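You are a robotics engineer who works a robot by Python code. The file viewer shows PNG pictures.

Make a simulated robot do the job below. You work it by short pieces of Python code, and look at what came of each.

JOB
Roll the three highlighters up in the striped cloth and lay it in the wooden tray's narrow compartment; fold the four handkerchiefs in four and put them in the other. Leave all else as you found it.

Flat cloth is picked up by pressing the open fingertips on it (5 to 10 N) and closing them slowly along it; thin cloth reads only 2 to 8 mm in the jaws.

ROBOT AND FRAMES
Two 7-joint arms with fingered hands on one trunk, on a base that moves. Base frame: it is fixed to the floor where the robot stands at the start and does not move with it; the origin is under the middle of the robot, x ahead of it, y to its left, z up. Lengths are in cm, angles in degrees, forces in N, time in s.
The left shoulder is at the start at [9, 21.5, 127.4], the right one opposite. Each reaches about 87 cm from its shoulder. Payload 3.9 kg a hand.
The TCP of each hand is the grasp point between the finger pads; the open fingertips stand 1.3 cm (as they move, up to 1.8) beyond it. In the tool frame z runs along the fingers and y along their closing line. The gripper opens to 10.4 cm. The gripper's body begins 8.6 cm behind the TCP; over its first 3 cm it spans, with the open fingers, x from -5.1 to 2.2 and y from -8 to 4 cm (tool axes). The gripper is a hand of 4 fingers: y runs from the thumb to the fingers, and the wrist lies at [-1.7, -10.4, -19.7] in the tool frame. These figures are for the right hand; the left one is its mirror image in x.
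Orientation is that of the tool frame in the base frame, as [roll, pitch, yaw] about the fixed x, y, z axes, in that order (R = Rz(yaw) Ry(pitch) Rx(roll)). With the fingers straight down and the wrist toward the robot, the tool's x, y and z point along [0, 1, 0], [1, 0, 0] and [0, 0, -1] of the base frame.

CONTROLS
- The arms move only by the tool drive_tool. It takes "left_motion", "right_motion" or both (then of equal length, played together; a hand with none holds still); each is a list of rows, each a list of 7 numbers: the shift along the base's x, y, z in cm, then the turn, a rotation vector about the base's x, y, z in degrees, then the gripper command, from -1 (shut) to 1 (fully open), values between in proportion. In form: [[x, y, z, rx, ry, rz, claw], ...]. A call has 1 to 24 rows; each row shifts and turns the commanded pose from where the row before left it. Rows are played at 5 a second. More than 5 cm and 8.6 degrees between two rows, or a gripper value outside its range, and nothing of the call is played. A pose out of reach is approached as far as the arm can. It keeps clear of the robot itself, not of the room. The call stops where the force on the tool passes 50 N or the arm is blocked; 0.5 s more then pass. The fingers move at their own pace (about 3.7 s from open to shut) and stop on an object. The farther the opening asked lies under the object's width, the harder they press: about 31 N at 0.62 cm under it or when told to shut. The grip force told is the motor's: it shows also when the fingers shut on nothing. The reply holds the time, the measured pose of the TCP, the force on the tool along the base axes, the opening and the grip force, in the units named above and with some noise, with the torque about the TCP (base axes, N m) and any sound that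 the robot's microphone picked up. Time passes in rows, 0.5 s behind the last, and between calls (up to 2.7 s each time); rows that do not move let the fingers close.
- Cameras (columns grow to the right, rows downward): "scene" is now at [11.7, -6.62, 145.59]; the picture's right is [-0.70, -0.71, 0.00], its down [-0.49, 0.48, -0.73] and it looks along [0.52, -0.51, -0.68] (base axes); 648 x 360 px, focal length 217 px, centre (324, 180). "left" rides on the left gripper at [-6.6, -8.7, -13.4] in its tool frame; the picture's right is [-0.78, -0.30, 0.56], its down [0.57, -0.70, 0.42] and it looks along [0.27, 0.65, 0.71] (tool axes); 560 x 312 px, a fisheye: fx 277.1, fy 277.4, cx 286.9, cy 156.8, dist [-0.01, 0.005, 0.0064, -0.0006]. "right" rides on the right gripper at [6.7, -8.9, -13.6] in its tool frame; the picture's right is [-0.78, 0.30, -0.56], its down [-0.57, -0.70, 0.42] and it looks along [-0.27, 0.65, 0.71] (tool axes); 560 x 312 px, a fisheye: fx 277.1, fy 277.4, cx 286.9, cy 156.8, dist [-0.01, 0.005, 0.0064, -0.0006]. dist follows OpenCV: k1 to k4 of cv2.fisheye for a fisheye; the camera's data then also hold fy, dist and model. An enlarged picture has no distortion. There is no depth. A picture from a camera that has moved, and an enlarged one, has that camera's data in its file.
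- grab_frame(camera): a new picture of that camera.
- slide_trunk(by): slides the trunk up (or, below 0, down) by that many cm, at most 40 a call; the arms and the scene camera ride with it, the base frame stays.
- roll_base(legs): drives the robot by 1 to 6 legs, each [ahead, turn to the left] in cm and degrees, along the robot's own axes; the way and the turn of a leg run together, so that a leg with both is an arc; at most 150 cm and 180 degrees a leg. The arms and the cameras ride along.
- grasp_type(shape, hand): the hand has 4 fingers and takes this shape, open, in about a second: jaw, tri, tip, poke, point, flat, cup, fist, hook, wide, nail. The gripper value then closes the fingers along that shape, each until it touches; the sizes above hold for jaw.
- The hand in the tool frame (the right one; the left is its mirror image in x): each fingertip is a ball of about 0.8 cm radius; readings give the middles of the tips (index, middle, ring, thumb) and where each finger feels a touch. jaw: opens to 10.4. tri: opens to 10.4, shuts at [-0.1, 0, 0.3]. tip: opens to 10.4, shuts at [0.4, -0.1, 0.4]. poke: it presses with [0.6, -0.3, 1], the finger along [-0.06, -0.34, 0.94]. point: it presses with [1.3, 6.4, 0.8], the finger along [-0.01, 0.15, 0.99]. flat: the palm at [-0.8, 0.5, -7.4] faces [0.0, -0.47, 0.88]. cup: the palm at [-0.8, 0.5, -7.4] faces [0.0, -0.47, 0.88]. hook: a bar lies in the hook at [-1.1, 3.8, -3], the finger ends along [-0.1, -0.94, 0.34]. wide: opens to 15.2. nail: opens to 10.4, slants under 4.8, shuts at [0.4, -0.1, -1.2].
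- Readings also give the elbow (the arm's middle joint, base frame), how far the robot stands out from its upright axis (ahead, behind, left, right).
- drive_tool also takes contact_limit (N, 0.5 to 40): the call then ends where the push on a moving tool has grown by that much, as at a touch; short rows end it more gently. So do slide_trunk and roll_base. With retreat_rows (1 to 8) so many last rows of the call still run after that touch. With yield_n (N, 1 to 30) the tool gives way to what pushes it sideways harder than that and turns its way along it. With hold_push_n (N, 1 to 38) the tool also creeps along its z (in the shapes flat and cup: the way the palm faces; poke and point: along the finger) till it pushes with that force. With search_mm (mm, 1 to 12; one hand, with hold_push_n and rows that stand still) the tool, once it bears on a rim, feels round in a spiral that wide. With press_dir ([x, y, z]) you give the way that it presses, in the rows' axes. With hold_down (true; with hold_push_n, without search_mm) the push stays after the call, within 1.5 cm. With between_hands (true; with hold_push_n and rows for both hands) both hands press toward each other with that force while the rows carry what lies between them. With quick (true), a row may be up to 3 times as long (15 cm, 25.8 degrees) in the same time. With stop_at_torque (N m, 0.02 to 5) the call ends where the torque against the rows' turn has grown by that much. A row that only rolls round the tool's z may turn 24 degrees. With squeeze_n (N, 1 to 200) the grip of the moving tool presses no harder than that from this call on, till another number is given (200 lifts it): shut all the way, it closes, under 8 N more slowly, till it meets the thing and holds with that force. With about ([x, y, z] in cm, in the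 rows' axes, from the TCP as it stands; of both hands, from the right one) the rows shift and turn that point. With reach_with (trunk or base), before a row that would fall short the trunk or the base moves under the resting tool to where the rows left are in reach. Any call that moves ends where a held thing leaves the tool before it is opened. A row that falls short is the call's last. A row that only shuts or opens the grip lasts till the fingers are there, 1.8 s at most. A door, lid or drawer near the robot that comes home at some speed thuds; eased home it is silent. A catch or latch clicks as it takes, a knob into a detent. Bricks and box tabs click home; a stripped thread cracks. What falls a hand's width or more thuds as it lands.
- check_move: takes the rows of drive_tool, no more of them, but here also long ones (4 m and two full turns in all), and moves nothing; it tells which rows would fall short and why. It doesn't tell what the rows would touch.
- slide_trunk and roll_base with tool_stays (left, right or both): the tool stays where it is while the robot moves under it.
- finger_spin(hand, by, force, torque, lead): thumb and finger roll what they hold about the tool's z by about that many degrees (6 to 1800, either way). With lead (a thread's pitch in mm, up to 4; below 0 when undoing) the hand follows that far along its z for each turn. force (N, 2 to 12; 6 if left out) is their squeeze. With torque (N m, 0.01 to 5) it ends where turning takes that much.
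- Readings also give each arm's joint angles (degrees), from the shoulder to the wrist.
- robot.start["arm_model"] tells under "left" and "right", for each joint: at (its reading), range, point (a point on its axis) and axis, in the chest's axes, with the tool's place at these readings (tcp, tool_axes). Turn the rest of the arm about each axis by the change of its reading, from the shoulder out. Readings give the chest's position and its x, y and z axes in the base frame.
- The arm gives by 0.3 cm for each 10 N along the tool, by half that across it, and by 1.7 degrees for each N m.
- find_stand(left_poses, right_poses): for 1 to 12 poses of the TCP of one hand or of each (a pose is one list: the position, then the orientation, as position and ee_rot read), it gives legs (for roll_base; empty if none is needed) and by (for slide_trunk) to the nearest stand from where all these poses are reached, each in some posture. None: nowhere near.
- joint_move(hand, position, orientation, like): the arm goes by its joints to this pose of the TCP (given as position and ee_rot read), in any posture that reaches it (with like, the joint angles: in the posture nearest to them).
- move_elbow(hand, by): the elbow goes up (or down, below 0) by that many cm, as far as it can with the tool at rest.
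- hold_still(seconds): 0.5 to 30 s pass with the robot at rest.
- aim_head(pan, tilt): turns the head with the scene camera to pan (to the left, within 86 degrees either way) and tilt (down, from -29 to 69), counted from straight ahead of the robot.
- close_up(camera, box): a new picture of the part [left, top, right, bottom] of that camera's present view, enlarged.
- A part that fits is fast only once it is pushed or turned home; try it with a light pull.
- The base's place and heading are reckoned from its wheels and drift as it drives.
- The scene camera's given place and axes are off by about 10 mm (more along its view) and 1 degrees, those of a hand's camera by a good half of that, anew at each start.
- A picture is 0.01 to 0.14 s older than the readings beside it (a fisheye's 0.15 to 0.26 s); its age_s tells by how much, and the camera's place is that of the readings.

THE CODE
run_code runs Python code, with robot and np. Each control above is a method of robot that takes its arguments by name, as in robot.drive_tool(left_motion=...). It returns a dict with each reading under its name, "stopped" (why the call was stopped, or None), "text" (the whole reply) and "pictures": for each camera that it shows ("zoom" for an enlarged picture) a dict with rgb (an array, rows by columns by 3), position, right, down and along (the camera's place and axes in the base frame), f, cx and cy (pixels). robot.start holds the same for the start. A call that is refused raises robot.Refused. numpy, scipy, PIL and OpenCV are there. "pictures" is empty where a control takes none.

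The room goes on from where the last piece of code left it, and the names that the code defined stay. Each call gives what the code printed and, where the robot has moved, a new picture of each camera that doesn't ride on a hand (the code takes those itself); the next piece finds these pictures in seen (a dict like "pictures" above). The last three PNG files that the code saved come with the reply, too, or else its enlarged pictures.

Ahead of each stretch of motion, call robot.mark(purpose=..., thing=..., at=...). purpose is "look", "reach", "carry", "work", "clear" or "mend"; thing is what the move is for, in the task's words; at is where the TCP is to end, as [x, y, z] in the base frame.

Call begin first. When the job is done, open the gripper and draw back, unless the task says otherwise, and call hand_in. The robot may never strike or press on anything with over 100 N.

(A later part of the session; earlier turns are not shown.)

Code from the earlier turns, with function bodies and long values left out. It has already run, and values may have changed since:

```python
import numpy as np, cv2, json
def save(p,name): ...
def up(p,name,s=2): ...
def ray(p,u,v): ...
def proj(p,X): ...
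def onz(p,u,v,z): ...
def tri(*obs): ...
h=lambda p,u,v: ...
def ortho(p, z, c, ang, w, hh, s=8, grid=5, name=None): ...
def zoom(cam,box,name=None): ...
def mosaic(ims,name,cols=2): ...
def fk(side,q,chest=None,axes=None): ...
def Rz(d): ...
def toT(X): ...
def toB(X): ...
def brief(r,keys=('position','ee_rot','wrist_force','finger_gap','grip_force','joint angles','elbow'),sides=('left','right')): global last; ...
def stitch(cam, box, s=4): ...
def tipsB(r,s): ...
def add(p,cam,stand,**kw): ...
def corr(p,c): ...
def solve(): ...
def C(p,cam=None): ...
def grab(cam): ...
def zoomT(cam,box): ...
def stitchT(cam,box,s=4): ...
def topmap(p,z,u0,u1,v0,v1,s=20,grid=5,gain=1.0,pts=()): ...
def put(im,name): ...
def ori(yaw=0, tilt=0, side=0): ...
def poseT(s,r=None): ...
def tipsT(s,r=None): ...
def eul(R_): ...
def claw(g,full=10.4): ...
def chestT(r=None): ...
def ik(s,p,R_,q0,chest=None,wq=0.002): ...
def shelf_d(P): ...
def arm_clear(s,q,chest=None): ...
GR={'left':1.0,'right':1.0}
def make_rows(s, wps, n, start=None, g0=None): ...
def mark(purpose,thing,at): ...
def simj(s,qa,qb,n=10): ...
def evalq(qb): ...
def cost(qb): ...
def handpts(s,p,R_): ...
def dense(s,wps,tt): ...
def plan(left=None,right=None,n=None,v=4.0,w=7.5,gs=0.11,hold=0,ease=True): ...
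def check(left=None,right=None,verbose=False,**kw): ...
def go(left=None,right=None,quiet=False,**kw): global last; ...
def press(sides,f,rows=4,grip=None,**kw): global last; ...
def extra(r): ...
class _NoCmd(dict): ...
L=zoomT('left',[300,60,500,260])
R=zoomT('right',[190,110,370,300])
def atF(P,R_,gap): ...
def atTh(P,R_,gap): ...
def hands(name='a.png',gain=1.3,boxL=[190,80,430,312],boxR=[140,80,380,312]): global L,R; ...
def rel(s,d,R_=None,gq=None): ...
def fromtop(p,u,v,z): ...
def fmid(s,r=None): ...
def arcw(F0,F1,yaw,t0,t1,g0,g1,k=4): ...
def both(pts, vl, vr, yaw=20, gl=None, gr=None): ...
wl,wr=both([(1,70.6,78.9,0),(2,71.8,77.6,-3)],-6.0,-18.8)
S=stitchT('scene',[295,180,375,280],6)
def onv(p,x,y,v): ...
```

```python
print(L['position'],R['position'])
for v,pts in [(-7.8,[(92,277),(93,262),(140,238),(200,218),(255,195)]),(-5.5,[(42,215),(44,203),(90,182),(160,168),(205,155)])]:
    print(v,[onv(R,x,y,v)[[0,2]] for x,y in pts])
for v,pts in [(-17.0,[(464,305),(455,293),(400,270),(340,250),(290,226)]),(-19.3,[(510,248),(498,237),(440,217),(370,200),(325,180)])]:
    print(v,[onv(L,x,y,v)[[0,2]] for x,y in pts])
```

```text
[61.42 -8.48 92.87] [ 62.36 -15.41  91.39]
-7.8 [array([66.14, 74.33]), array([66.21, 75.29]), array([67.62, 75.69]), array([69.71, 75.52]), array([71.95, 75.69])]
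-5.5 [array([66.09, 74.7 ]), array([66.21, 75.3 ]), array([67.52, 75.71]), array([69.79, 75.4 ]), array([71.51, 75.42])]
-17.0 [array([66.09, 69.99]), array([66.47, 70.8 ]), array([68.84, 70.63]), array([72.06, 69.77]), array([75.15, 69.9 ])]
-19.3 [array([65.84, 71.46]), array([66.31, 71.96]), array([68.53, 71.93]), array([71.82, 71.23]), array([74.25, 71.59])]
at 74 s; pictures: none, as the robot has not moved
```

```python
mark('reach','striped cloth, far edge',[80.8,-18.8,76.5])
def both(pts,vl,vr,yaw=20):
    return [(t,[u,vl,z],ori(-yaw,ti),g_) for t,u,z,ti,g_ in pts],[(t,[u,vr,z],ori(yaw,ti),g_) for t,u,z,ti,g_ in pts]
wl,wr=both([(1,73.0,77.3,-2,claw(2.0)),(2,75.6,77.2,0,claw(3.2)),(3,78.5,77.8,0,claw(3.6)),(4,80.5,77.0,0,claw(3.6))],-5.6,-19.2)
check(wl,wr,v=1.0,gs=.09)
r=go(wl,wr,v=1.0,gs=.09)
hands('c.png',boxL=[200,20,490,310],boxR=[80,20,370,310],gain=1.5)
S=stitchT('scene',[295,170,375,260],6); save(S,'a.png')
```

```text
rows 14
every row is in reach
left shelf clearance arm 2.1 hand 2.1; lowest body z 82.0; ikerr 0.00 q [ 49.  24. -71.  62.  32. -38.  46.] elbow [ 43.93  18.27 108.1 ] wrist [71.26 -0.45 96.65]
right shelf clearance arm 2.2 hand 2.1; lowest body z 82.0; ikerr 0.00 q [ 44.  30. -65.  66.  33. -38.  39.] elbow [ 42.5  -41.1  107.67] wrist [ 71.27 -24.35  96.66]
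hand-hand clearance 1.9
left rows 14 / 14 err [ 0.03 -0.01  0.09] rot err [ 0.09 -0.03 -0.49]
right rows 14 / 14 err [ 0.01 -0.02  0.02] rot err [-0.13  0.06 -0.19]
t 77.1 stopped: None | base [7.85, -14.23, -21.9] chest [8.34, -13.92, 124.79]
  left T [80.53 -5.61 77.09] F [-0.22 -0.52  0.  ] gap 3.44 grip 0.1 rot [180.0, -0.1, 47.5] elbowT [ 44.01  18.41 108.21] q [49.0, 24.2, -71.0, 62.5, 32.2, -37.9, 45.5]
  right T [ 80.51 -19.22  77.02] F [-0.06 -0.13 -0.1 ] gap 3.63 grip 0.1 rot [-179.9, 0.1, 87.8] elbowT [ 42.35 -41.03 107.4 ] q [44.1, 29.3, -64.5, 66.6, 32.9, -38.3, 38.9]
  >> ["left joints allow a turn about the tool's z of: [20.0, -40.0]", "right joints allow a turn about the tool's z of: [40.0, -20.0]"]
at 77 s; pictures: scene, c.png, a.png
```

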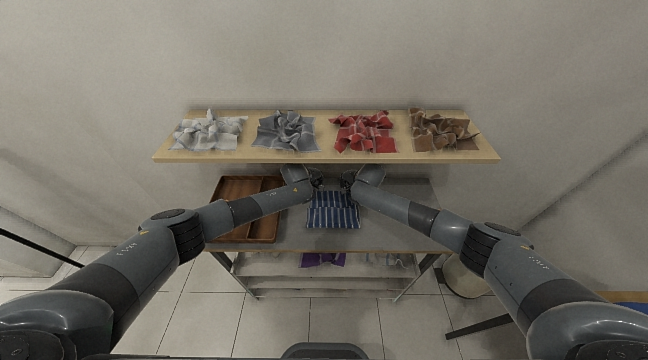

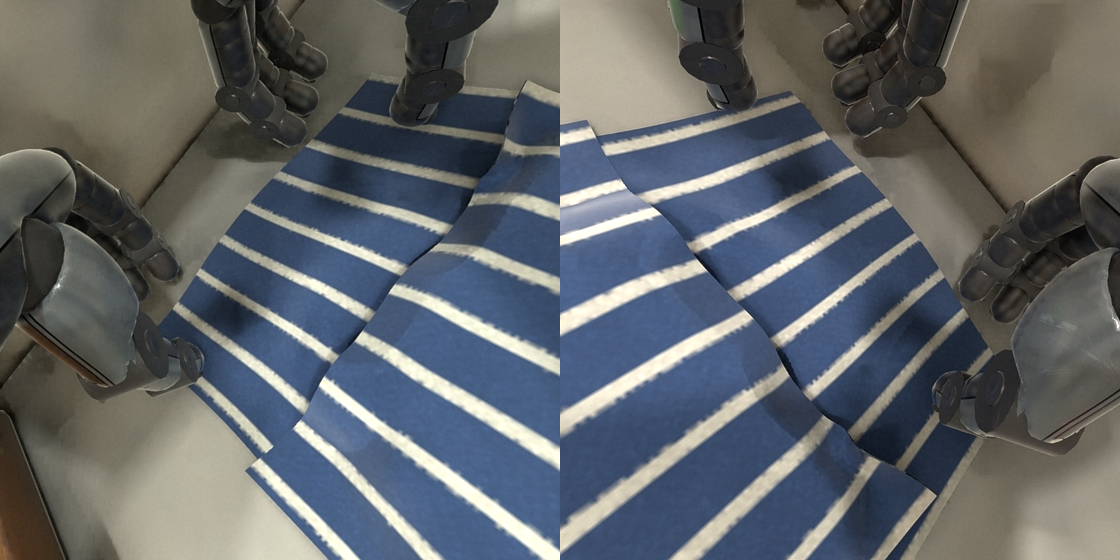

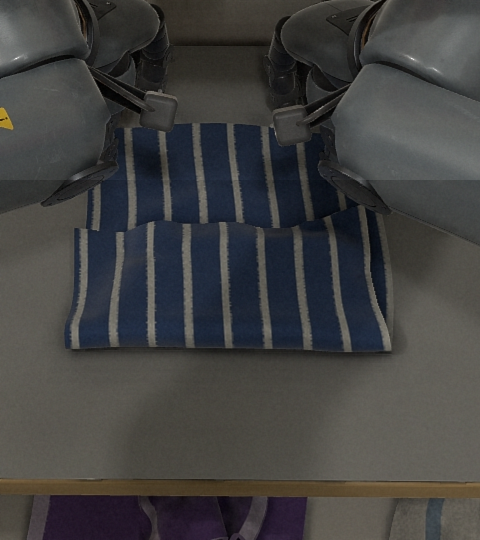

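```python
print('hem',[tri((L,*a),(R,*b),(S,*c_))for a,b,c_ in [((325,380),(144,262),(152,225)),((358,336),(190,318),(186,224)),((394,288),(227,372),(223,226)),((438,247),(268,420),(259,229))]])
print('near',[onz(S,x,348,74.6) for x in (70,230,388)])
print('far edge',[onz(L,x,y,74.3) for x,y in [(178,305),(246,205),(310,143),(370,76)]],[onz(R,x,y,74.3) for x,y in [(228,92),(360,236),(410,310)]])
put(np.hstack([topmap(R,75.7,62,86,-25,0,s=24,grid=1,gain=1.5),topmap(S,75.7,62,86,-25,0,s=24,grid=1,gain=1.5)]),'b.png')
```

```text
hem [(array([75.31, -8.18, 72.12]), [0.82, 0.79, 0.89]), (array([ 75.41, -10.87,  71.99]), [0.81, 1.21, 1.19]), (array([ 75.03, -13.56,  72.75]), [0.6, 1.45, 1.21]), (array([ 74.49, -15.93,  73.69]), [0.74, 1.61, 1.11])]
near [array([65.4 , -2.99, 74.6 ]), array([ 65.49, -12.78,  74.6 ]), array([ 65.59, -22.43,  74.6 ])]
far edge [array([82.23, -6.06, 74.3 ]), array([ 82.91, -12.98,  74.3 ]), array([ 82.12, -17.73,  74.3 ]), array([ 81.79, -22.47,  74.3 ])] [array([83.17, -3.31, 74.3 ]), array([ 83.85, -13.58,  74.3 ]), array([ 83.24, -18.46,  74.3 ])]
at 77 s; pictures: b.png
```

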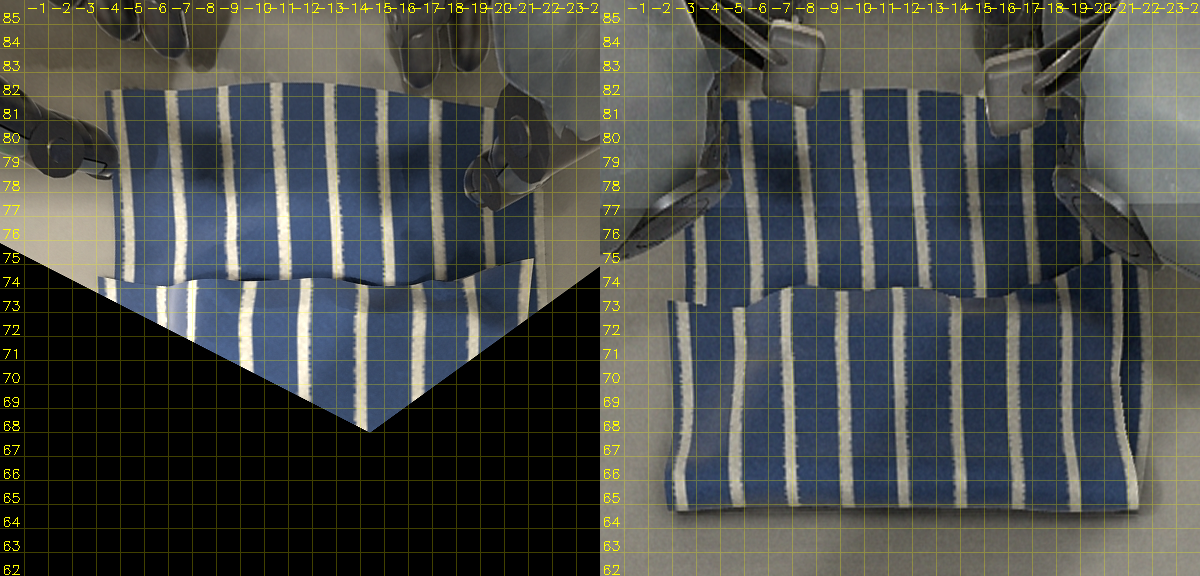

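```python
def bothF(pts,vl,vr,yaw=20):
    return [(t,atF([u,vl,z],ori(-yaw,ti),gp_),ori(-yaw,ti),claw(gp_)) for t,u,z,ti,gp_ in pts],[(t,atF([u,vr,z],ori(yaw,ti),gp_),ori(yaw,ti),claw(gp_)) for t,u,z,ti,gp_ in pts]
wl,wr=bothF([(.6,81.5,77.3,0,4.8),(2,77.0,77.0,-1,9.2),(2.7,75.6,75.45,-2,10)],-7.2,-17.7)
check(wl,wr,v=1.5,gs=.1)
mark('work','striped cloth: snug the highlighters into the fold',[66,-19.7,75.8])
r=go(wl,wr,v=1.5,gs=.1,hold=1)
print(tipsT('left'),tipsT('right'))
hands('c.png',boxL=[200,20,490,310],boxR=[80,20,370,310],gain=1.5)
```

```text
rows 14
every row is in reach
left shelf clearance arm 2.1 hand 2.2; lowest body z 81.3; ikerr 0.00 q [ 37.  34. -71.  87.  18. -48.  57.] elbow [ 39.04  24.61 105.8 ] wrist [61.53 -0.29 96.09]
right shelf clearance arm 2.4 hand 2.2; lowest body z 81.3; ikerr 0.00 q [ 31.  40. -63.  91.  20. -46.  49.] elbow [ 36.36 -46.97 105.47] wrist [ 61.54 -24.61  96.1 ]
hand-hand clearance 2.2
left rows 15 / 15 err [-0.07  0.   -0.07] rot err [-0.03 -0.09  0.31]
right rows 15 / 15 err [ 0.   -0.04 -0.05] rot err [ 0.01 -0.32 -0.19]
t 80.3 stopped: None | base [7.86, -14.23, -21.9] chest [8.34, -13.94, 124.85]
  left T [70.05 -5.2  76.01] F [ 0.41 -0.48  0.3 ] gap 9.43 grip 0.0 rot [-178.1, 0.0, 48.3] elbowT [ 38.92  24.59 105.69] q [36.6, 34.3, -70.4, 87.3, 17.5, -47.9, 57.3]
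  right T [ 70.12 -19.73  76.03] F [-0.24 -0.21  0.  ] gap 9.92 grip 0.1 rot [-178.3, 0.1, 87.8] elbowT [ 36.38 -47.02 105.5 ] q [30.7, 39.6, -63.8, 90.7, 19.2, -45.8, 50.0]
  >> ["left joints allow a turn about the tool's z of: [40.0, -50.0]", "right joints allow a turn about the tool's z of: [50.0, -40.0]"]
[[74.63 -8.12 75.36]
 [75.8  -6.14 75.43]
 [76.64 -3.85 75.9 ]
 [64.61 -3.27 75.91]] [[ 75.04 -16.7   75.52]
 [ 75.83 -18.78  75.46]
 [ 76.73 -20.99  75.76]
 [ 64.62 -21.66  75.95]]
at 80 s; pictures: scene, c.png
```

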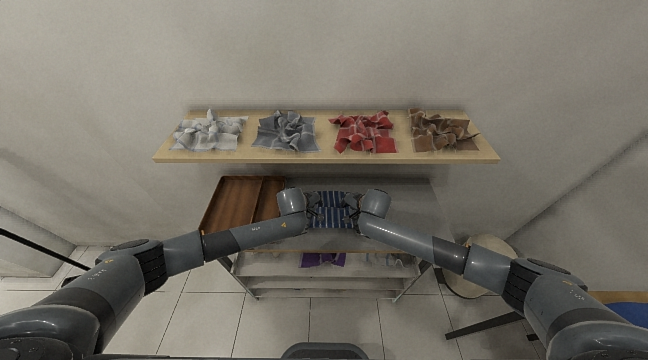

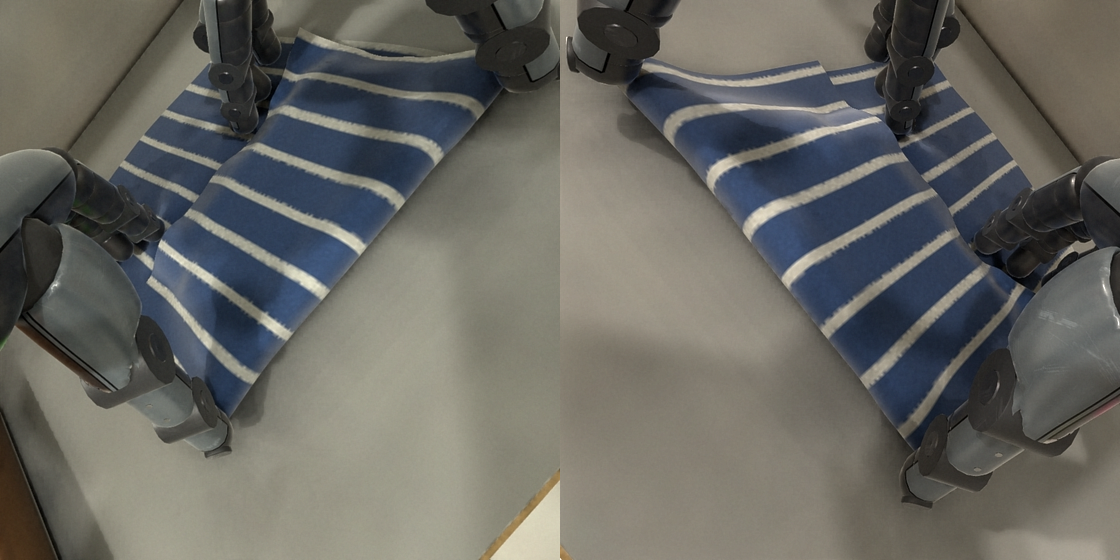

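```python
r=go([(.2,*rel('left',[-.4,0,-.15])),(1,*rel('left',[-3.9,0,-.15]))],[(.2,*rel('right',[-.5,0,-.15])),(1,*rel('right',[-4.2,0,-.15]))],v=.6)
print(tipsT('left'),tipsT('right'))
hands('c.png',boxL=[200,20,490,310],boxR=[80,20,370,310],gain=1.5)
S=stitchT('scene',[295,170,375,260],6); put(topmap(S,74.4,56,86,-25,0,s=24,grid=1,gain=1.5),'b.png')
```

```text
left rows 9 / 9 err [ 0.02 -0.04  0.01] rot err [-0.03 -0.09  0.1 ]
right rows 9 / 9 err [0.01 0.04 0.01] rot err [0. 0. 0.]
t 82.6 stopped: None | base [7.86, -14.23, -21.9] chest [8.35, -13.95, 124.86]
  left T [66.17 -5.24 75.87] F [-0.02 -0.22  0.2 ] gap 9.43 grip 0.1 rot [-178.2, 0.0, 48.4] elbowT [ 36.77  26.17 105.  ] q [32.0, 37.0, -70.6, 94.7, 12.1, -50.7, 60.5]
  right T [ 65.93 -19.69  75.89] F [0.5  0.09 0.  ] gap 9.92 grip 0.1 rot [-178.3, 0.1, 87.8] elbowT [ 33.96 -48.82 105.31] q [26.1, 43.2, -64.9, 98.5, 13.5, -47.7, 54.8]
  >> ["left joints allow a turn about the tool's z of: [40.0, -50.0]", "right joints allow a turn about the tool's z of: [50.0, -40.0]"]
[[71.01 -8.3  75.49]
 [71.92 -6.17 75.3 ]
 [72.76 -3.88 75.77]
 [60.72 -3.32 75.76]] [[ 70.85 -16.65  75.38]
 [ 71.71 -18.8   75.22]
 [ 72.54 -20.95  75.62]
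 [ 60.42 -21.62  75.81]]
at 83 s; pictures: scene, c.png, b.png
```

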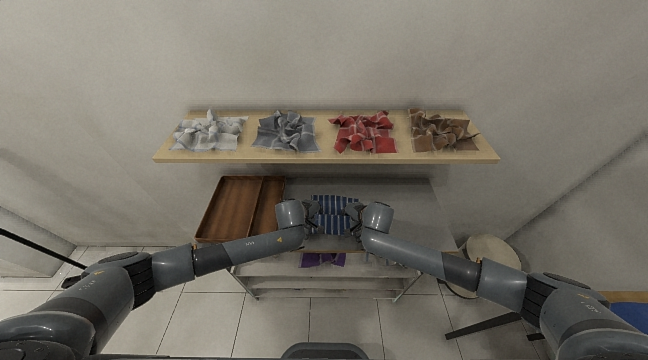

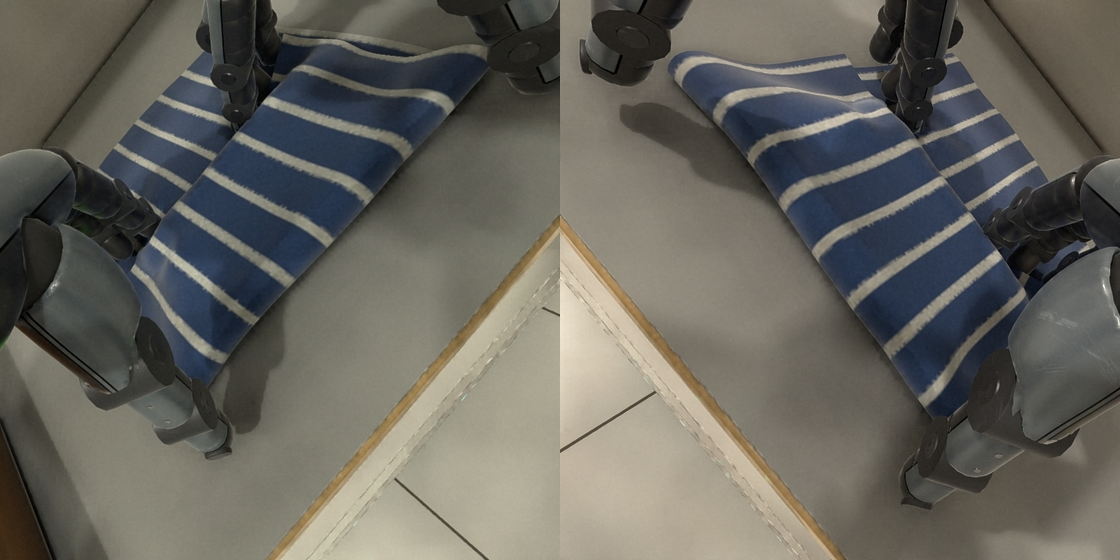

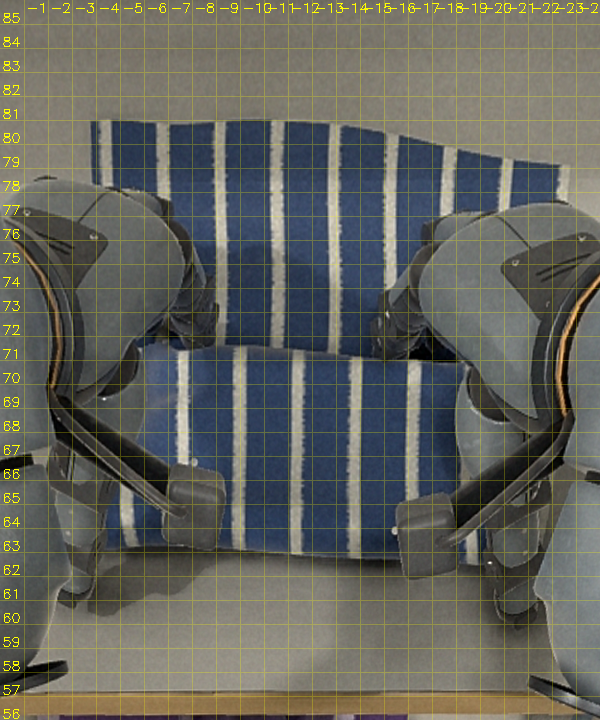

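```python
mark('reach','striped cloth, far edge',[76.3,-19.2,75.8])
def F(t,u,v,z,yaw,ti,gp_): return (t,atF([u,v,z],ori(yaw,ti),gp_),ori(yaw,ti),claw(gp_))
wl=[F(.5,72.7,-7.2,75.9,-20,-2,9.4),F(1.1,74.2,-7.1,77.6,-20,-3,8.2),F(2.3,79.2,-6.9,77.4,-20,-2,4.4),F(3,80.2,-6.8,75.7,-20,-2,3.6)]
wr=[F(.5,72.4,-17.7,75.9,20,-2,9.7),F(1.1,73.6,-17.8,77.6,20,-3,8.4),F(2.3,77.9,-18.2,77.4,20,-2,4.4),F(3,78.7,-18.3,75.7,20,-2,3.6)]
r=go(wl,wr,v=1.5,gs=.085,hold=2)
print(tipsT('left'),tipsT('right'))
hands('c.png',boxL=[200,20,490,310],boxR=[80,20,370,310],gain=1.5)
S=stitchT('scene',[295,170,375,260],6); put(topmap(S,74.4,56,86,-25,0,s=24,grid=1,gain=1.5),'b.png')
```

```text
left rows 19 / 19 err [ 0.04  0.03 -0.04] rot err [ 0.13  0.06 -0.19]
right rows 19 / 19 err [-0.01  0.04  0.01] rot err [0.05 0.44 0.21]
t 86.7 stopped: None | base [7.86, -14.23, -21.9] chest [8.34, -13.95, 124.78]
  left T [77.76 -5.87 76.18] F [-0.41 -0.06  0.  ] gap 3.51 grip 0.1 rot [-177.9, -0.1, 47.8] elbowT [ 42.91  19.5  107.2 ] q [46.0, 25.5, -70.1, 67.9, 29.4, -41.7, 47.4]
  right T [ 76.21 -19.16  76.23] F [ 0.17 -0.15  0.  ] gap 3.59 grip 0.0 rot [-177.6, -0.2, 88.2] elbowT [ 40.41 -43.44 106.69] q [39.7, 33.5, -64.8, 76.5, 29.7, -42.4, 42.7]
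  >> ['left_mean force: [-0.28, 0.06, -0.06]', 'right_mean force: [0.08, -0.11, -0.06]', "left joints allow a turn about the tool's z of: [30.0, -40.0]", "right joints allow a turn about the tool's z of: [40.0, -30.0]"]
[[79.83 -7.54 75.68]
 [80.51 -5.75 75.68]
 [81.32 -3.77 76.14]
 [75.29 -5.03 75.94]] [[ 78.28 -17.47  75.78]
 [ 78.91 -19.31  75.7 ]
 [ 79.84 -21.2   76.04]
 [ 73.78 -20.07  76.06]]
at 87 s; pictures: scene, c.png, b.png
```

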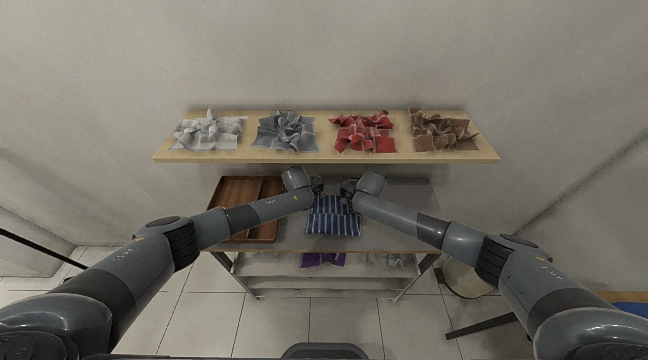

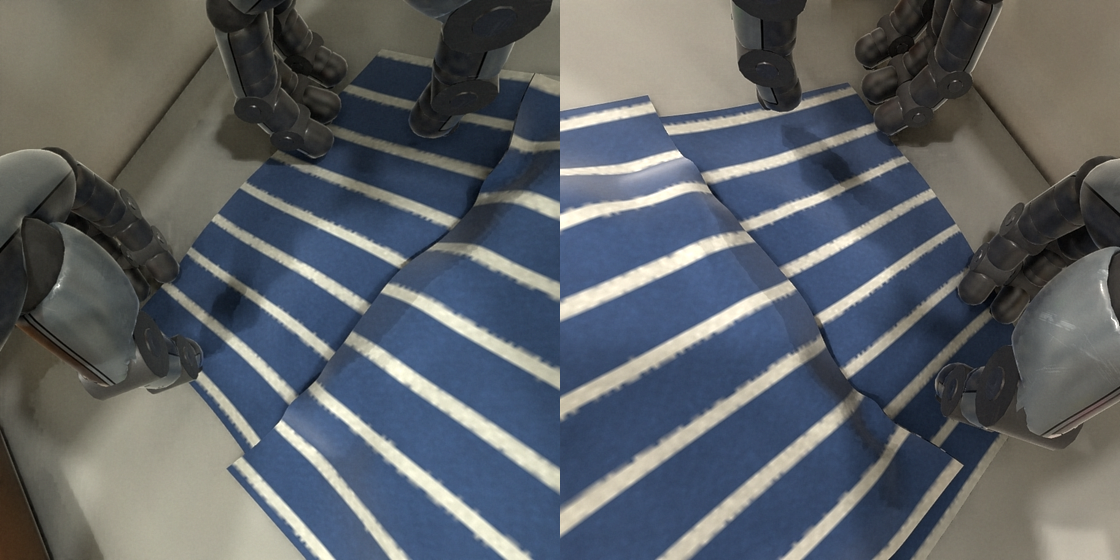

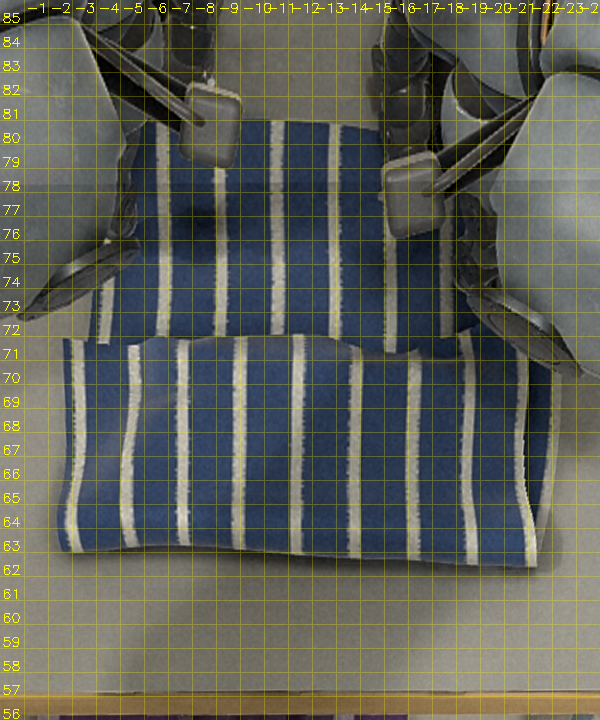

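```python
def overlay(p,pts,r=4,col=(255,255,0)):
    im=np.clip(p['rgb']*1.5,0,255).astype(np.uint8).copy()
    for X in pts:
        q=proj(p,X); cv2.circle(im,(int(q[0]),int(q[1])),r,col,-1)
    return im
Lz=zoomT('left',[270,20,430,140]); Rz_=zoomT('right',[140,20,300,140])
tl,tr=tipsT('left'),tipsT('right')
dn=lambda t:[[x[0],x[1],74.3] for x in t]
a=overlay(Lz,tr);b=overlay(Rz_,tl)
for im,p,t in ((a,Lz,tr),(b,Rz_,tl)):
    for X in dn(t):
        q=proj(p,X); cv2.circle(im,(int(q[0]),int(q[1])),3,(255,0,0),-1)
mosaic([a,b],'a.png')
```

```text
at 87 s; pictures: a.png
```

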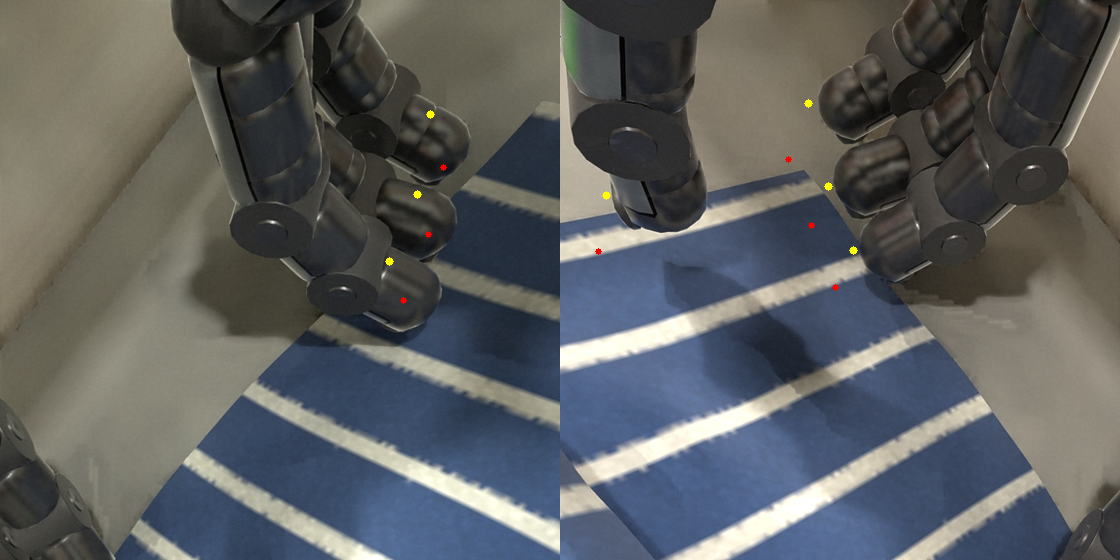

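```python
r=go([F(1,79.25,-7.1,75.2,-20,-2,3.6)],[F(1,78.7,-18.3,75.2,20,-2,3.6)],n=3,quiet=True)
r=press(['left','right'],6,6,press_dir=[0,0,-1])
hands('b.png',boxL=[200,20,440,260],boxR=[130,20,370,260],gain=1.5)
mark('work','striped cloth: pinch the far edge',poseT('right')[0])
r=press(['left','right'],6,12,grip=-1,press_dir=[0,0,-1],squeeze_n=15)
hands('c.png',boxL=[200,20,440,260],boxR=[130,20,370,260],gain=1.5)
```

```text
>> ["left joints allow a turn about the tool's z of: [30.0, -40.0]", "right joints allow a turn about the tool's z of: [40.0, -30.0]"]
t 88.9 stopped: None | base [7.85, -14.23, -21.9] chest [8.16, -13.85, 124.76]
  left T [76.8  -6.24 75.29] F [-0.56  0.85  6.1 ] gap 3.44 grip 0.1 rot [-178.5, 0.0, 47.8] elbowT [ 42.6   19.48 106.79] q [45.1, 25.4, -71.5, 68.0, 27.0, -40.6, 50.1]
  right T [ 76.23 -19.21  75.72] F [-0.57 -1.52  5.6 ] gap 3.55 grip 0.0 rot [-178.6, 0.0, 88.1] elbowT [ 40.21 -43.19 106.3 ] q [39.0, 32.8, -64.7, 75.2, 28.0, -40.9, 43.2]
  >> ['left_mean force: [0.11, 0.39, 2.88]', 'right_mean force: [-0.62, -0.98, 4.65]']
  tips left [[78.78, -7.87, 74.82], [79.52, -6.06, 74.77], [80.36, -4.13, 75.27], [74.26, -5.29, 75.05]]
  tips right [[78.31, -17.52, 75.31], [78.95, -19.42, 75.3], [79.86, -21.25, 75.58], [73.8, -20.11, 75.5]]
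t 91.3 stopped: stopped in row 5 (left hand): the held thing left the tool; the commanded pose is now the measured one | base [7.85, -14.23, -21.9] chest [8.28, -13.93, 124.76]
  left T [76.87 -6.28 75.17] F [-0.28 -0.11  0.  ] gap 1.74 grip 14.4 rot [-178.5, 0.2, 48.2] elbowT [ 42.5   19.46 106.7 ] q [44.8, 25.3, -71.3, 68.0, 26.6, -40.6, 50.5]
  right T [ 76.29 -18.96  75.67] F [-0.8  -0.43  3.7 ] gap 2.18 grip 0.2 rot [-178.8, -0.2, 88.5] elbowT [ 40.21 -43.18 106.18] q [39.0, 32.7, -64.7, 75.3, 27.8, -40.7, 43.1]
  >> ['left_mean force: [0.69, -1.0, 5.61]', 'right_mean force: [0.94, -0.23, 5.23]', 'stopped in row 5 (left hand): the held thing left the tool; the commanded pose is now the measured one']
  tips left [[77.7, -7.46, 74.9], [78.69, -5.8, 74.71], [79.21, -3.79, 75.13], [76.26, -6.2, 75.24]]
  tips right [[77.8, -17.46, 75.28], [78.28, -19.42, 75.27], [79.12, -21.26, 75.53], [74.44, -19.67, 75.55]]
at 92 s; pictures: scene, b.png, c.png
```

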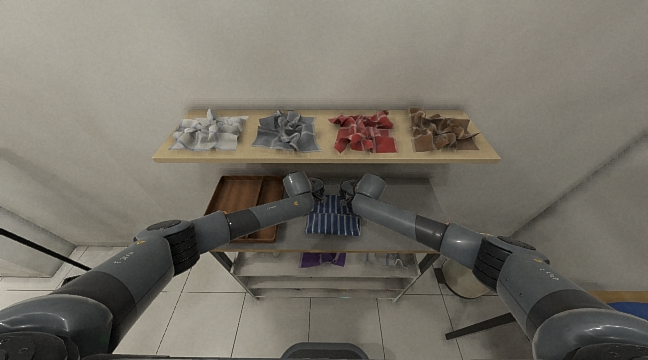

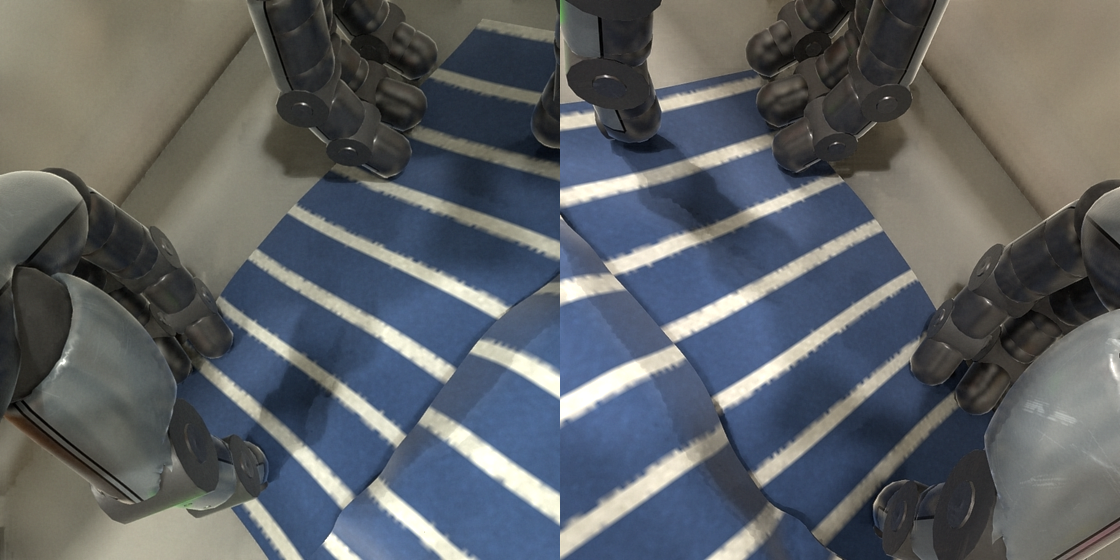

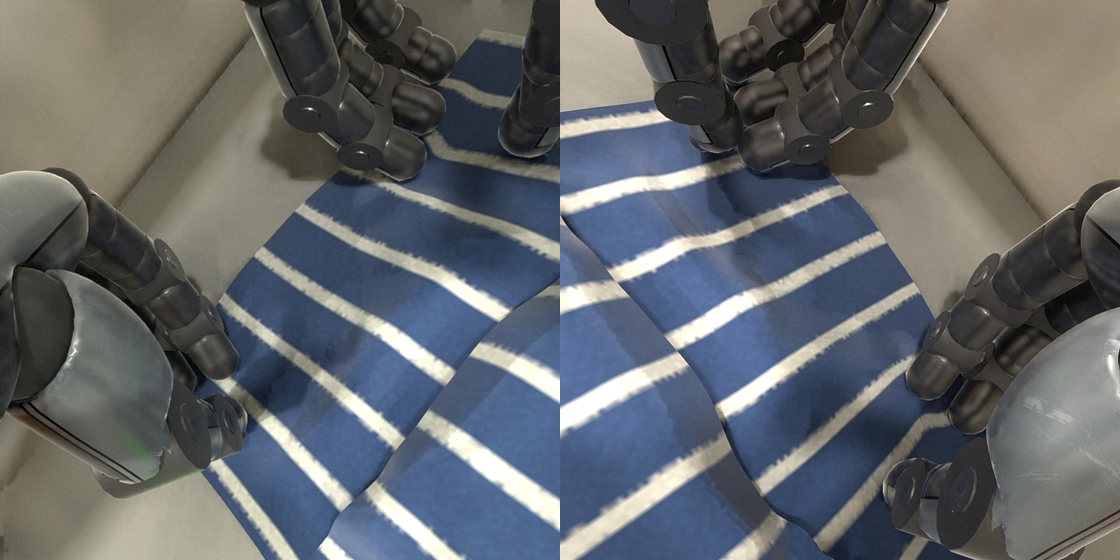

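```python
print(last['text'])
Lz=zoomT('left',[320,30,440,150]); Rz_=zoomT('right',[160,30,260,130]); L2=zoomT('left',[240,130,340,230]); R2_=zoomT('right',[240,140,340,240])
mosaic([np.clip(x['rgb']*1.8,0,255).astype(np.uint8) for x in (Lz,Rz_,R2_,L2)],'a.png')
```

```text
clock: 91.3
left_position: [68.92, -34.63, 75.17]
left_ee_rot: [-178.5, 0.2, 48.2]
left_wrist_force: [-0.3, 0.0, 0.0]
left_mean force: [0.69, -1.0, 5.61]
left_moment: [-0.03, -0.04, 0.02]
left_finger_gap: 1.74
left_grip_force: 14.4
left_shape: jaw
left_fingertips: [[-0.83, 1.18, 0.24], [1.07, 1.56, 0.42], [3.14, 1.35, -0.01], [-0.13, -0.61, -0.05]]
left_joint angles: [44.8, 25.3, -71.3, 68.0, 26.6, -40.6, 50.5]
left_elbow: [46.7, 2.12, 106.7]
right_position: [63.63, -46.17, 75.67]
right_ee_rot: [-178.8, -0.2, 88.5]
right_wrist_force: [-0.9, -0.1, 3.7]
right_mean force: [0.94, -0.23, 5.23]
right_moment: [0.0, -0.11, 0.02]
right_finger_gap: 2.18
right_grip_force: 0.2
right_shape: jaw
right_fingertips: [[0.88, 1.95, 0.35], [-1.12, 1.71, 0.36], [-3.14, 1.85, 0.09], [-0.01, -1.98, 0.16]]
right_joint angles: [39.0, 32.7, -64.7, 75.3, 27.8, -40.7, 43.1]
right_elbow: [21.1, -55.1, 106.18]
left joints allow a turn about the tool's z of: [30.0, -40.0]
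right joints allow a turn about the tool's z of: [40.0, -30.0]
trunk travel left (down, up): [-70.0, 24.0]
robot x, y, heading: [7.85, -14.23, -21.9]
stands out: [70.0, 24.0, 36.0, 41.0]
chest position: [8.28, -13.93, 124.76]
chest axes: [[0.9276, -0.3736, 0.0004], [0.3736, 0.9276, 0.0], [-0.0004, 0.0001, 1.0]]
head pan, tilt: [0.0, 48.0]
stopped in row 5 (left hand): the held thing left the tool; the commanded pose is now the measured one
at 92 s; pictures: a.png
```

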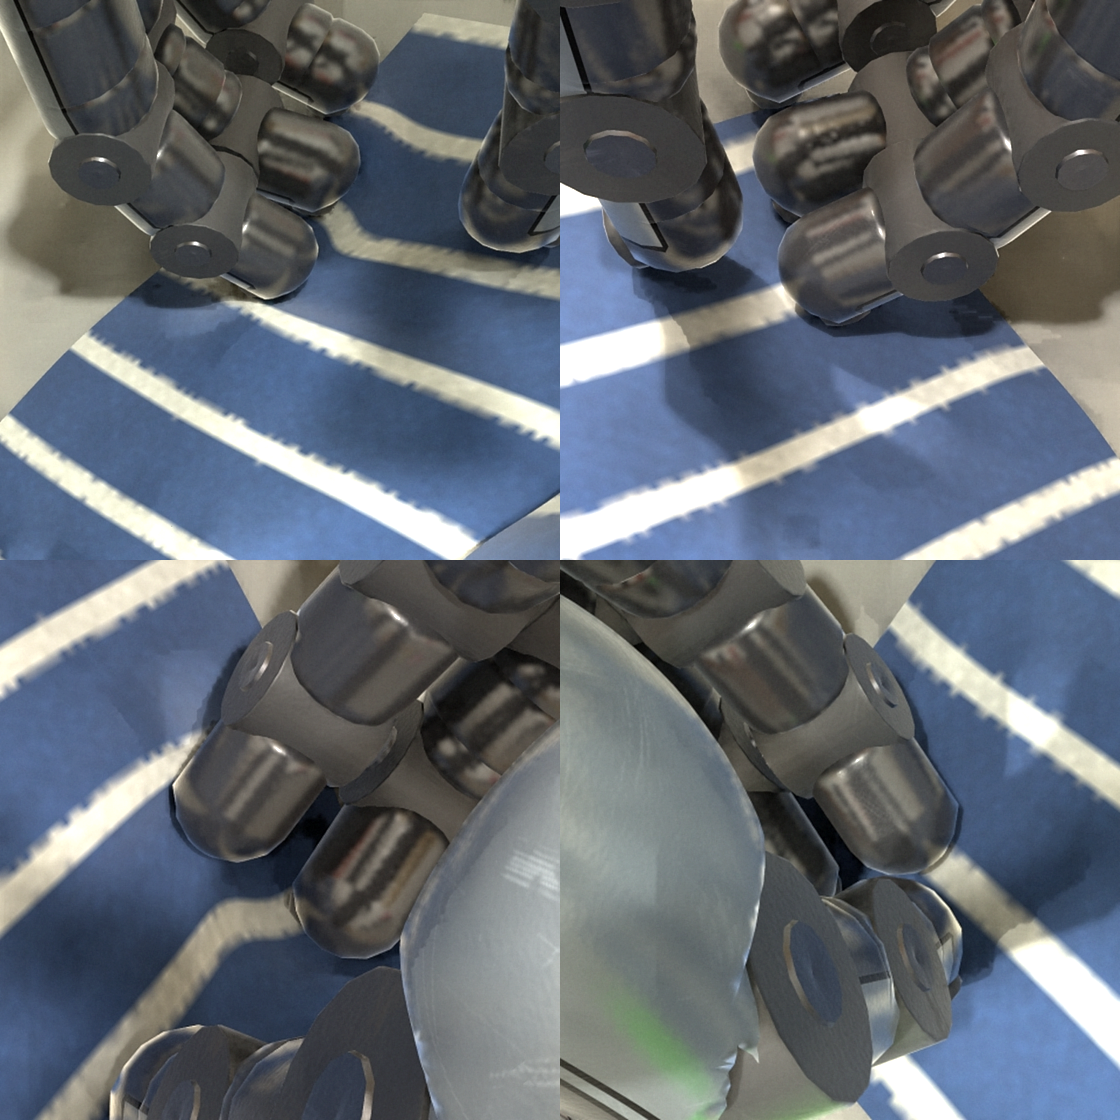

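```python
GR['left']=claw(1.0); GR['right']=claw(2.15)
mark('mend','striped cloth: pinch the far edge',[76.8,-6.3,75.2])
pl=poseT('left')[0]; pr=poseT('right')[0]
r=go([(1,pl+[-.1,0,.0],ori(-20,3),claw(3.8))],[(1,pr+[0,0,-.05],ori(20,4),claw(2.15))],n=7,hold=1)
r=press(['left','right'],6,5,press_dir=[0,0,-1])
def four(name='a.png',g=1.7):
    global Lz,Rz_,L2,R2_
    Lz=zoomT('left',[310,30,440,160]); Rz_=zoomT('right',[140,30,270,160]); L2=zoomT('left',[235,125,345,235]); R2_=zoomT('right',[235,135,345,245])
    mosaic([np.clip(x['rgb']*g,0,255).astype(np.uint8) for x in (Rz_,Lz,L2,R2_)],name)
four()
```

```text
left rows 8 / 8 err [ 0.04 -0.1   0.23] rot err [0.   0.   0.21]
right rows 8 / 8 err [-0.03  0.01  0.17] rot err [ 0.05  0.44 -0.19]
t 93.9 stopped: None | base [7.86, -14.23, -21.9] chest [8.23, -13.9, 124.77]
  left T [76.82 -6.38 75.4 ] F [ 2.25 -1.03  5.5 ] gap 4.0 grip 0.0 rot [177.0, 0.0, 48.2] elbowT [ 41.33  20.25 105.69] q [41.6, 26.2, -69.8, 69.9, 17.9, -38.1, 55.0]
  right T [ 76.27 -18.95  75.79] F [-0.86  0.52  5.1 ] gap 1.96 grip 0.1 rot [176.4, -0.2, 87.8] elbowT [ 38.7  -43.69 105.11] q [35.0, 32.9, -62.6, 76.7, 18.9, -37.2, 47.6]
  >> ['left_touch: [-, -, -, [-0.34, -3.43, 1.31]]', 'right_touch: [-, -, -, [0.28, -2.32, 1.3]]', "left joints allow a turn about the tool's z of: [30.0, -40.0]", "right joints allow a turn about the tool's z of: [40.0, -30.0]"]
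t 95.1 stopped: None | base [7.85, -14.23, -21.9] chest [8.2, -13.91, 124.74]
  left T [76.73 -6.35 75.41] F [ 0.5  -0.44  6.1 ] gap 3.89 grip 0.1 rot [177.1, 0.0, 48.2] elbowT [ 41.33  20.25 105.69] q [41.6, 26.2, -69.9, 70.1, 18.1, -38.2, 55.0]
  right T [ 76.24 -18.99  75.77] F [-0.61 -0.89  5.2 ] gap 2.04 grip 0.1 rot [176.4, -0.1, 87.8] elbowT [ 38.6  -43.73 105.08] q [35.0, 32.9, -62.6, 76.7, 18.8, -37.2, 47.6]
  >> ['left_mean force: [0.89, -1.06, 6.1]', 'left_touch: [-, -, -, [-0.37, -3.35, 1.32]]', 'right_mean force: [-0.82, -0.05, 5.86]', 'right_touch: [-, -, -, [0.42, -2.27, 1.27]]']
  tips left [[78.92, -8.04, 75.18], [79.7, -6.19, 75.22], [80.34, -4.27, 75.34], [74.02, -5.4, 74.9]]
  tips right [[77.63, -17.69, 75.49], [78.32, -19.35, 75.43], [79.04, -21.31, 75.79], [74.5, -19.65, 75.38]]
at 95 s; pictures: scene, a.png
```

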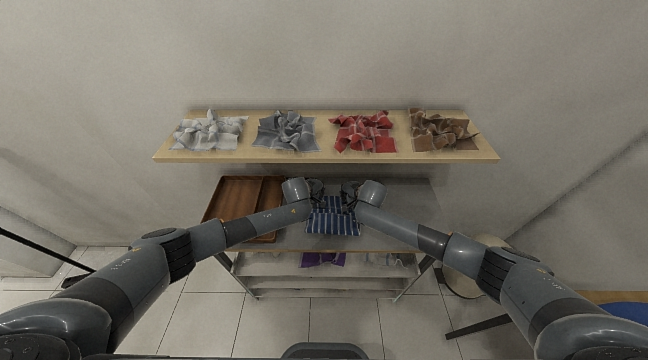

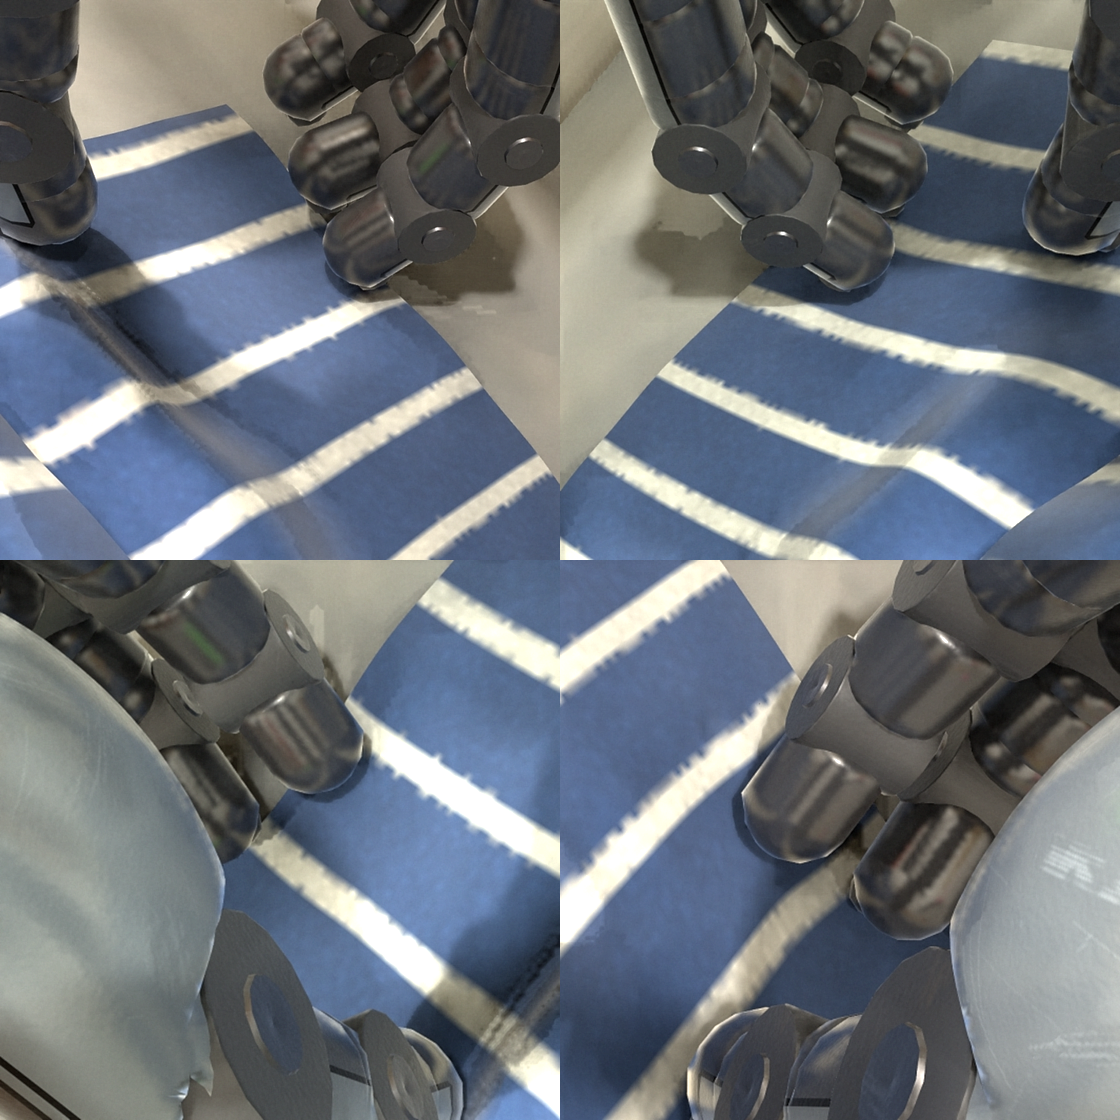

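```python
def split(s,r=None):
    r=r or last; p,R_=poseT(s,r); Fm=toT(r.get(s+'_mean force',r[s+'_wrist_force'])); Fi=toT(r[s+'_wrist_force']); M=toT(r[s+'_moment'])*100
    y=R_[:,1].copy(); y[2]=0; y/=np.linalg.norm(y); ax_=np.cross(y,[0,0,1])
    M0=M-np.cross([0,0,-1.3],Fi)
    return round(float(M0@ax_/max(Fi[2],.5)),2),Fi.round(1),r.get(s+'_touch')
print(split('left'),split('right'))
pl=poseT('left')[0]; pr=poseT('right')[0]
r=go([(.5,pl+[-.3,0,.15],ori(-20,1),None),(1,pl+[-.75,-.1,-.2],ori(-20,-.3),None)],[(1,pr+[0,0,-.12],ori(20,1.2),None)],n=4,quiet=True)
r=press(['left','right'],8,4,press_dir=[0,0,-1])
print(split('left'),split('right'))
four()
```

```text
(-3.89, array([ 0.5, -0.4,  6.1]), [None, None, None, [-0.37, -3.35, 1.32]]) (-1.89, array([-0.6, -0.9,  5.2]), [None, None, None, [0.42, -2.27, 1.27]])
  >> ['left_touch: [-, -, -, [-0.44, -3.23, 1.28]]', 'right_touch: [-, -, -, [0.43, -2.22, 1.28]]', "left joints allow a turn about the tool's z of: [30.0, -40.0]", "right joints allow a turn about the tool's z of: [40.0, -30.0]"]
t 97.7 stopped: None | base [7.85, -14.23, -21.9] chest [8.09, -13.87, 124.78]
  left T [75.95 -6.44 75.25] F [0.52 0.86 7.3 ] gap 3.85 grip 0.1 rot [179.9, 0.1, 47.8] elbowT [ 41.68  20.18 106.09] q [42.8, 26.3, -70.7, 70.6, 22.5, -40.3, 52.5]
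  right T [ 76.29 -18.96  75.69] F [-0.63 -0.58  9.6 ] gap 1.89 grip 0.0 rot [178.8, 0.0, 87.9] elbowT [ 39.49 -43.27 105.61] q [37.0, 32.5, -63.6, 75.6, 23.2, -39.0, 45.3]
  >> ['left_mean force: [1.63, 0.64, 7.74]', 'left_touch: [-, -, -, [-0.25, -3.14, 1.36]]', 'right_mean force: [-0.57, -0.39, 7.54]', 'right_touch: [-, -, -, [0.4, -2.33, 1.21]]']
  tips left [[78.13, -8.19, 74.84], [78.77, -6.28, 75.0], [79.57, -4.39, 75.04], [73.42, -5.42, 74.9]]
  tips right [[77.67, -17.67, 75.34], [78.36, -19.33, 75.28], [79.1, -21.29, 75.64], [74.55, -19.64, 75.38]]
(-2.47, array([0.5, 0.9, 7.3]), [None, None, None, [-0.25, -3.14, 1.36]]) (-2.08, array([-0.6, -0.6,  9.6]), [None, None, None, [0.4, -2.33, 1.21]])
at 98 s; pictures: scene, a.png
```

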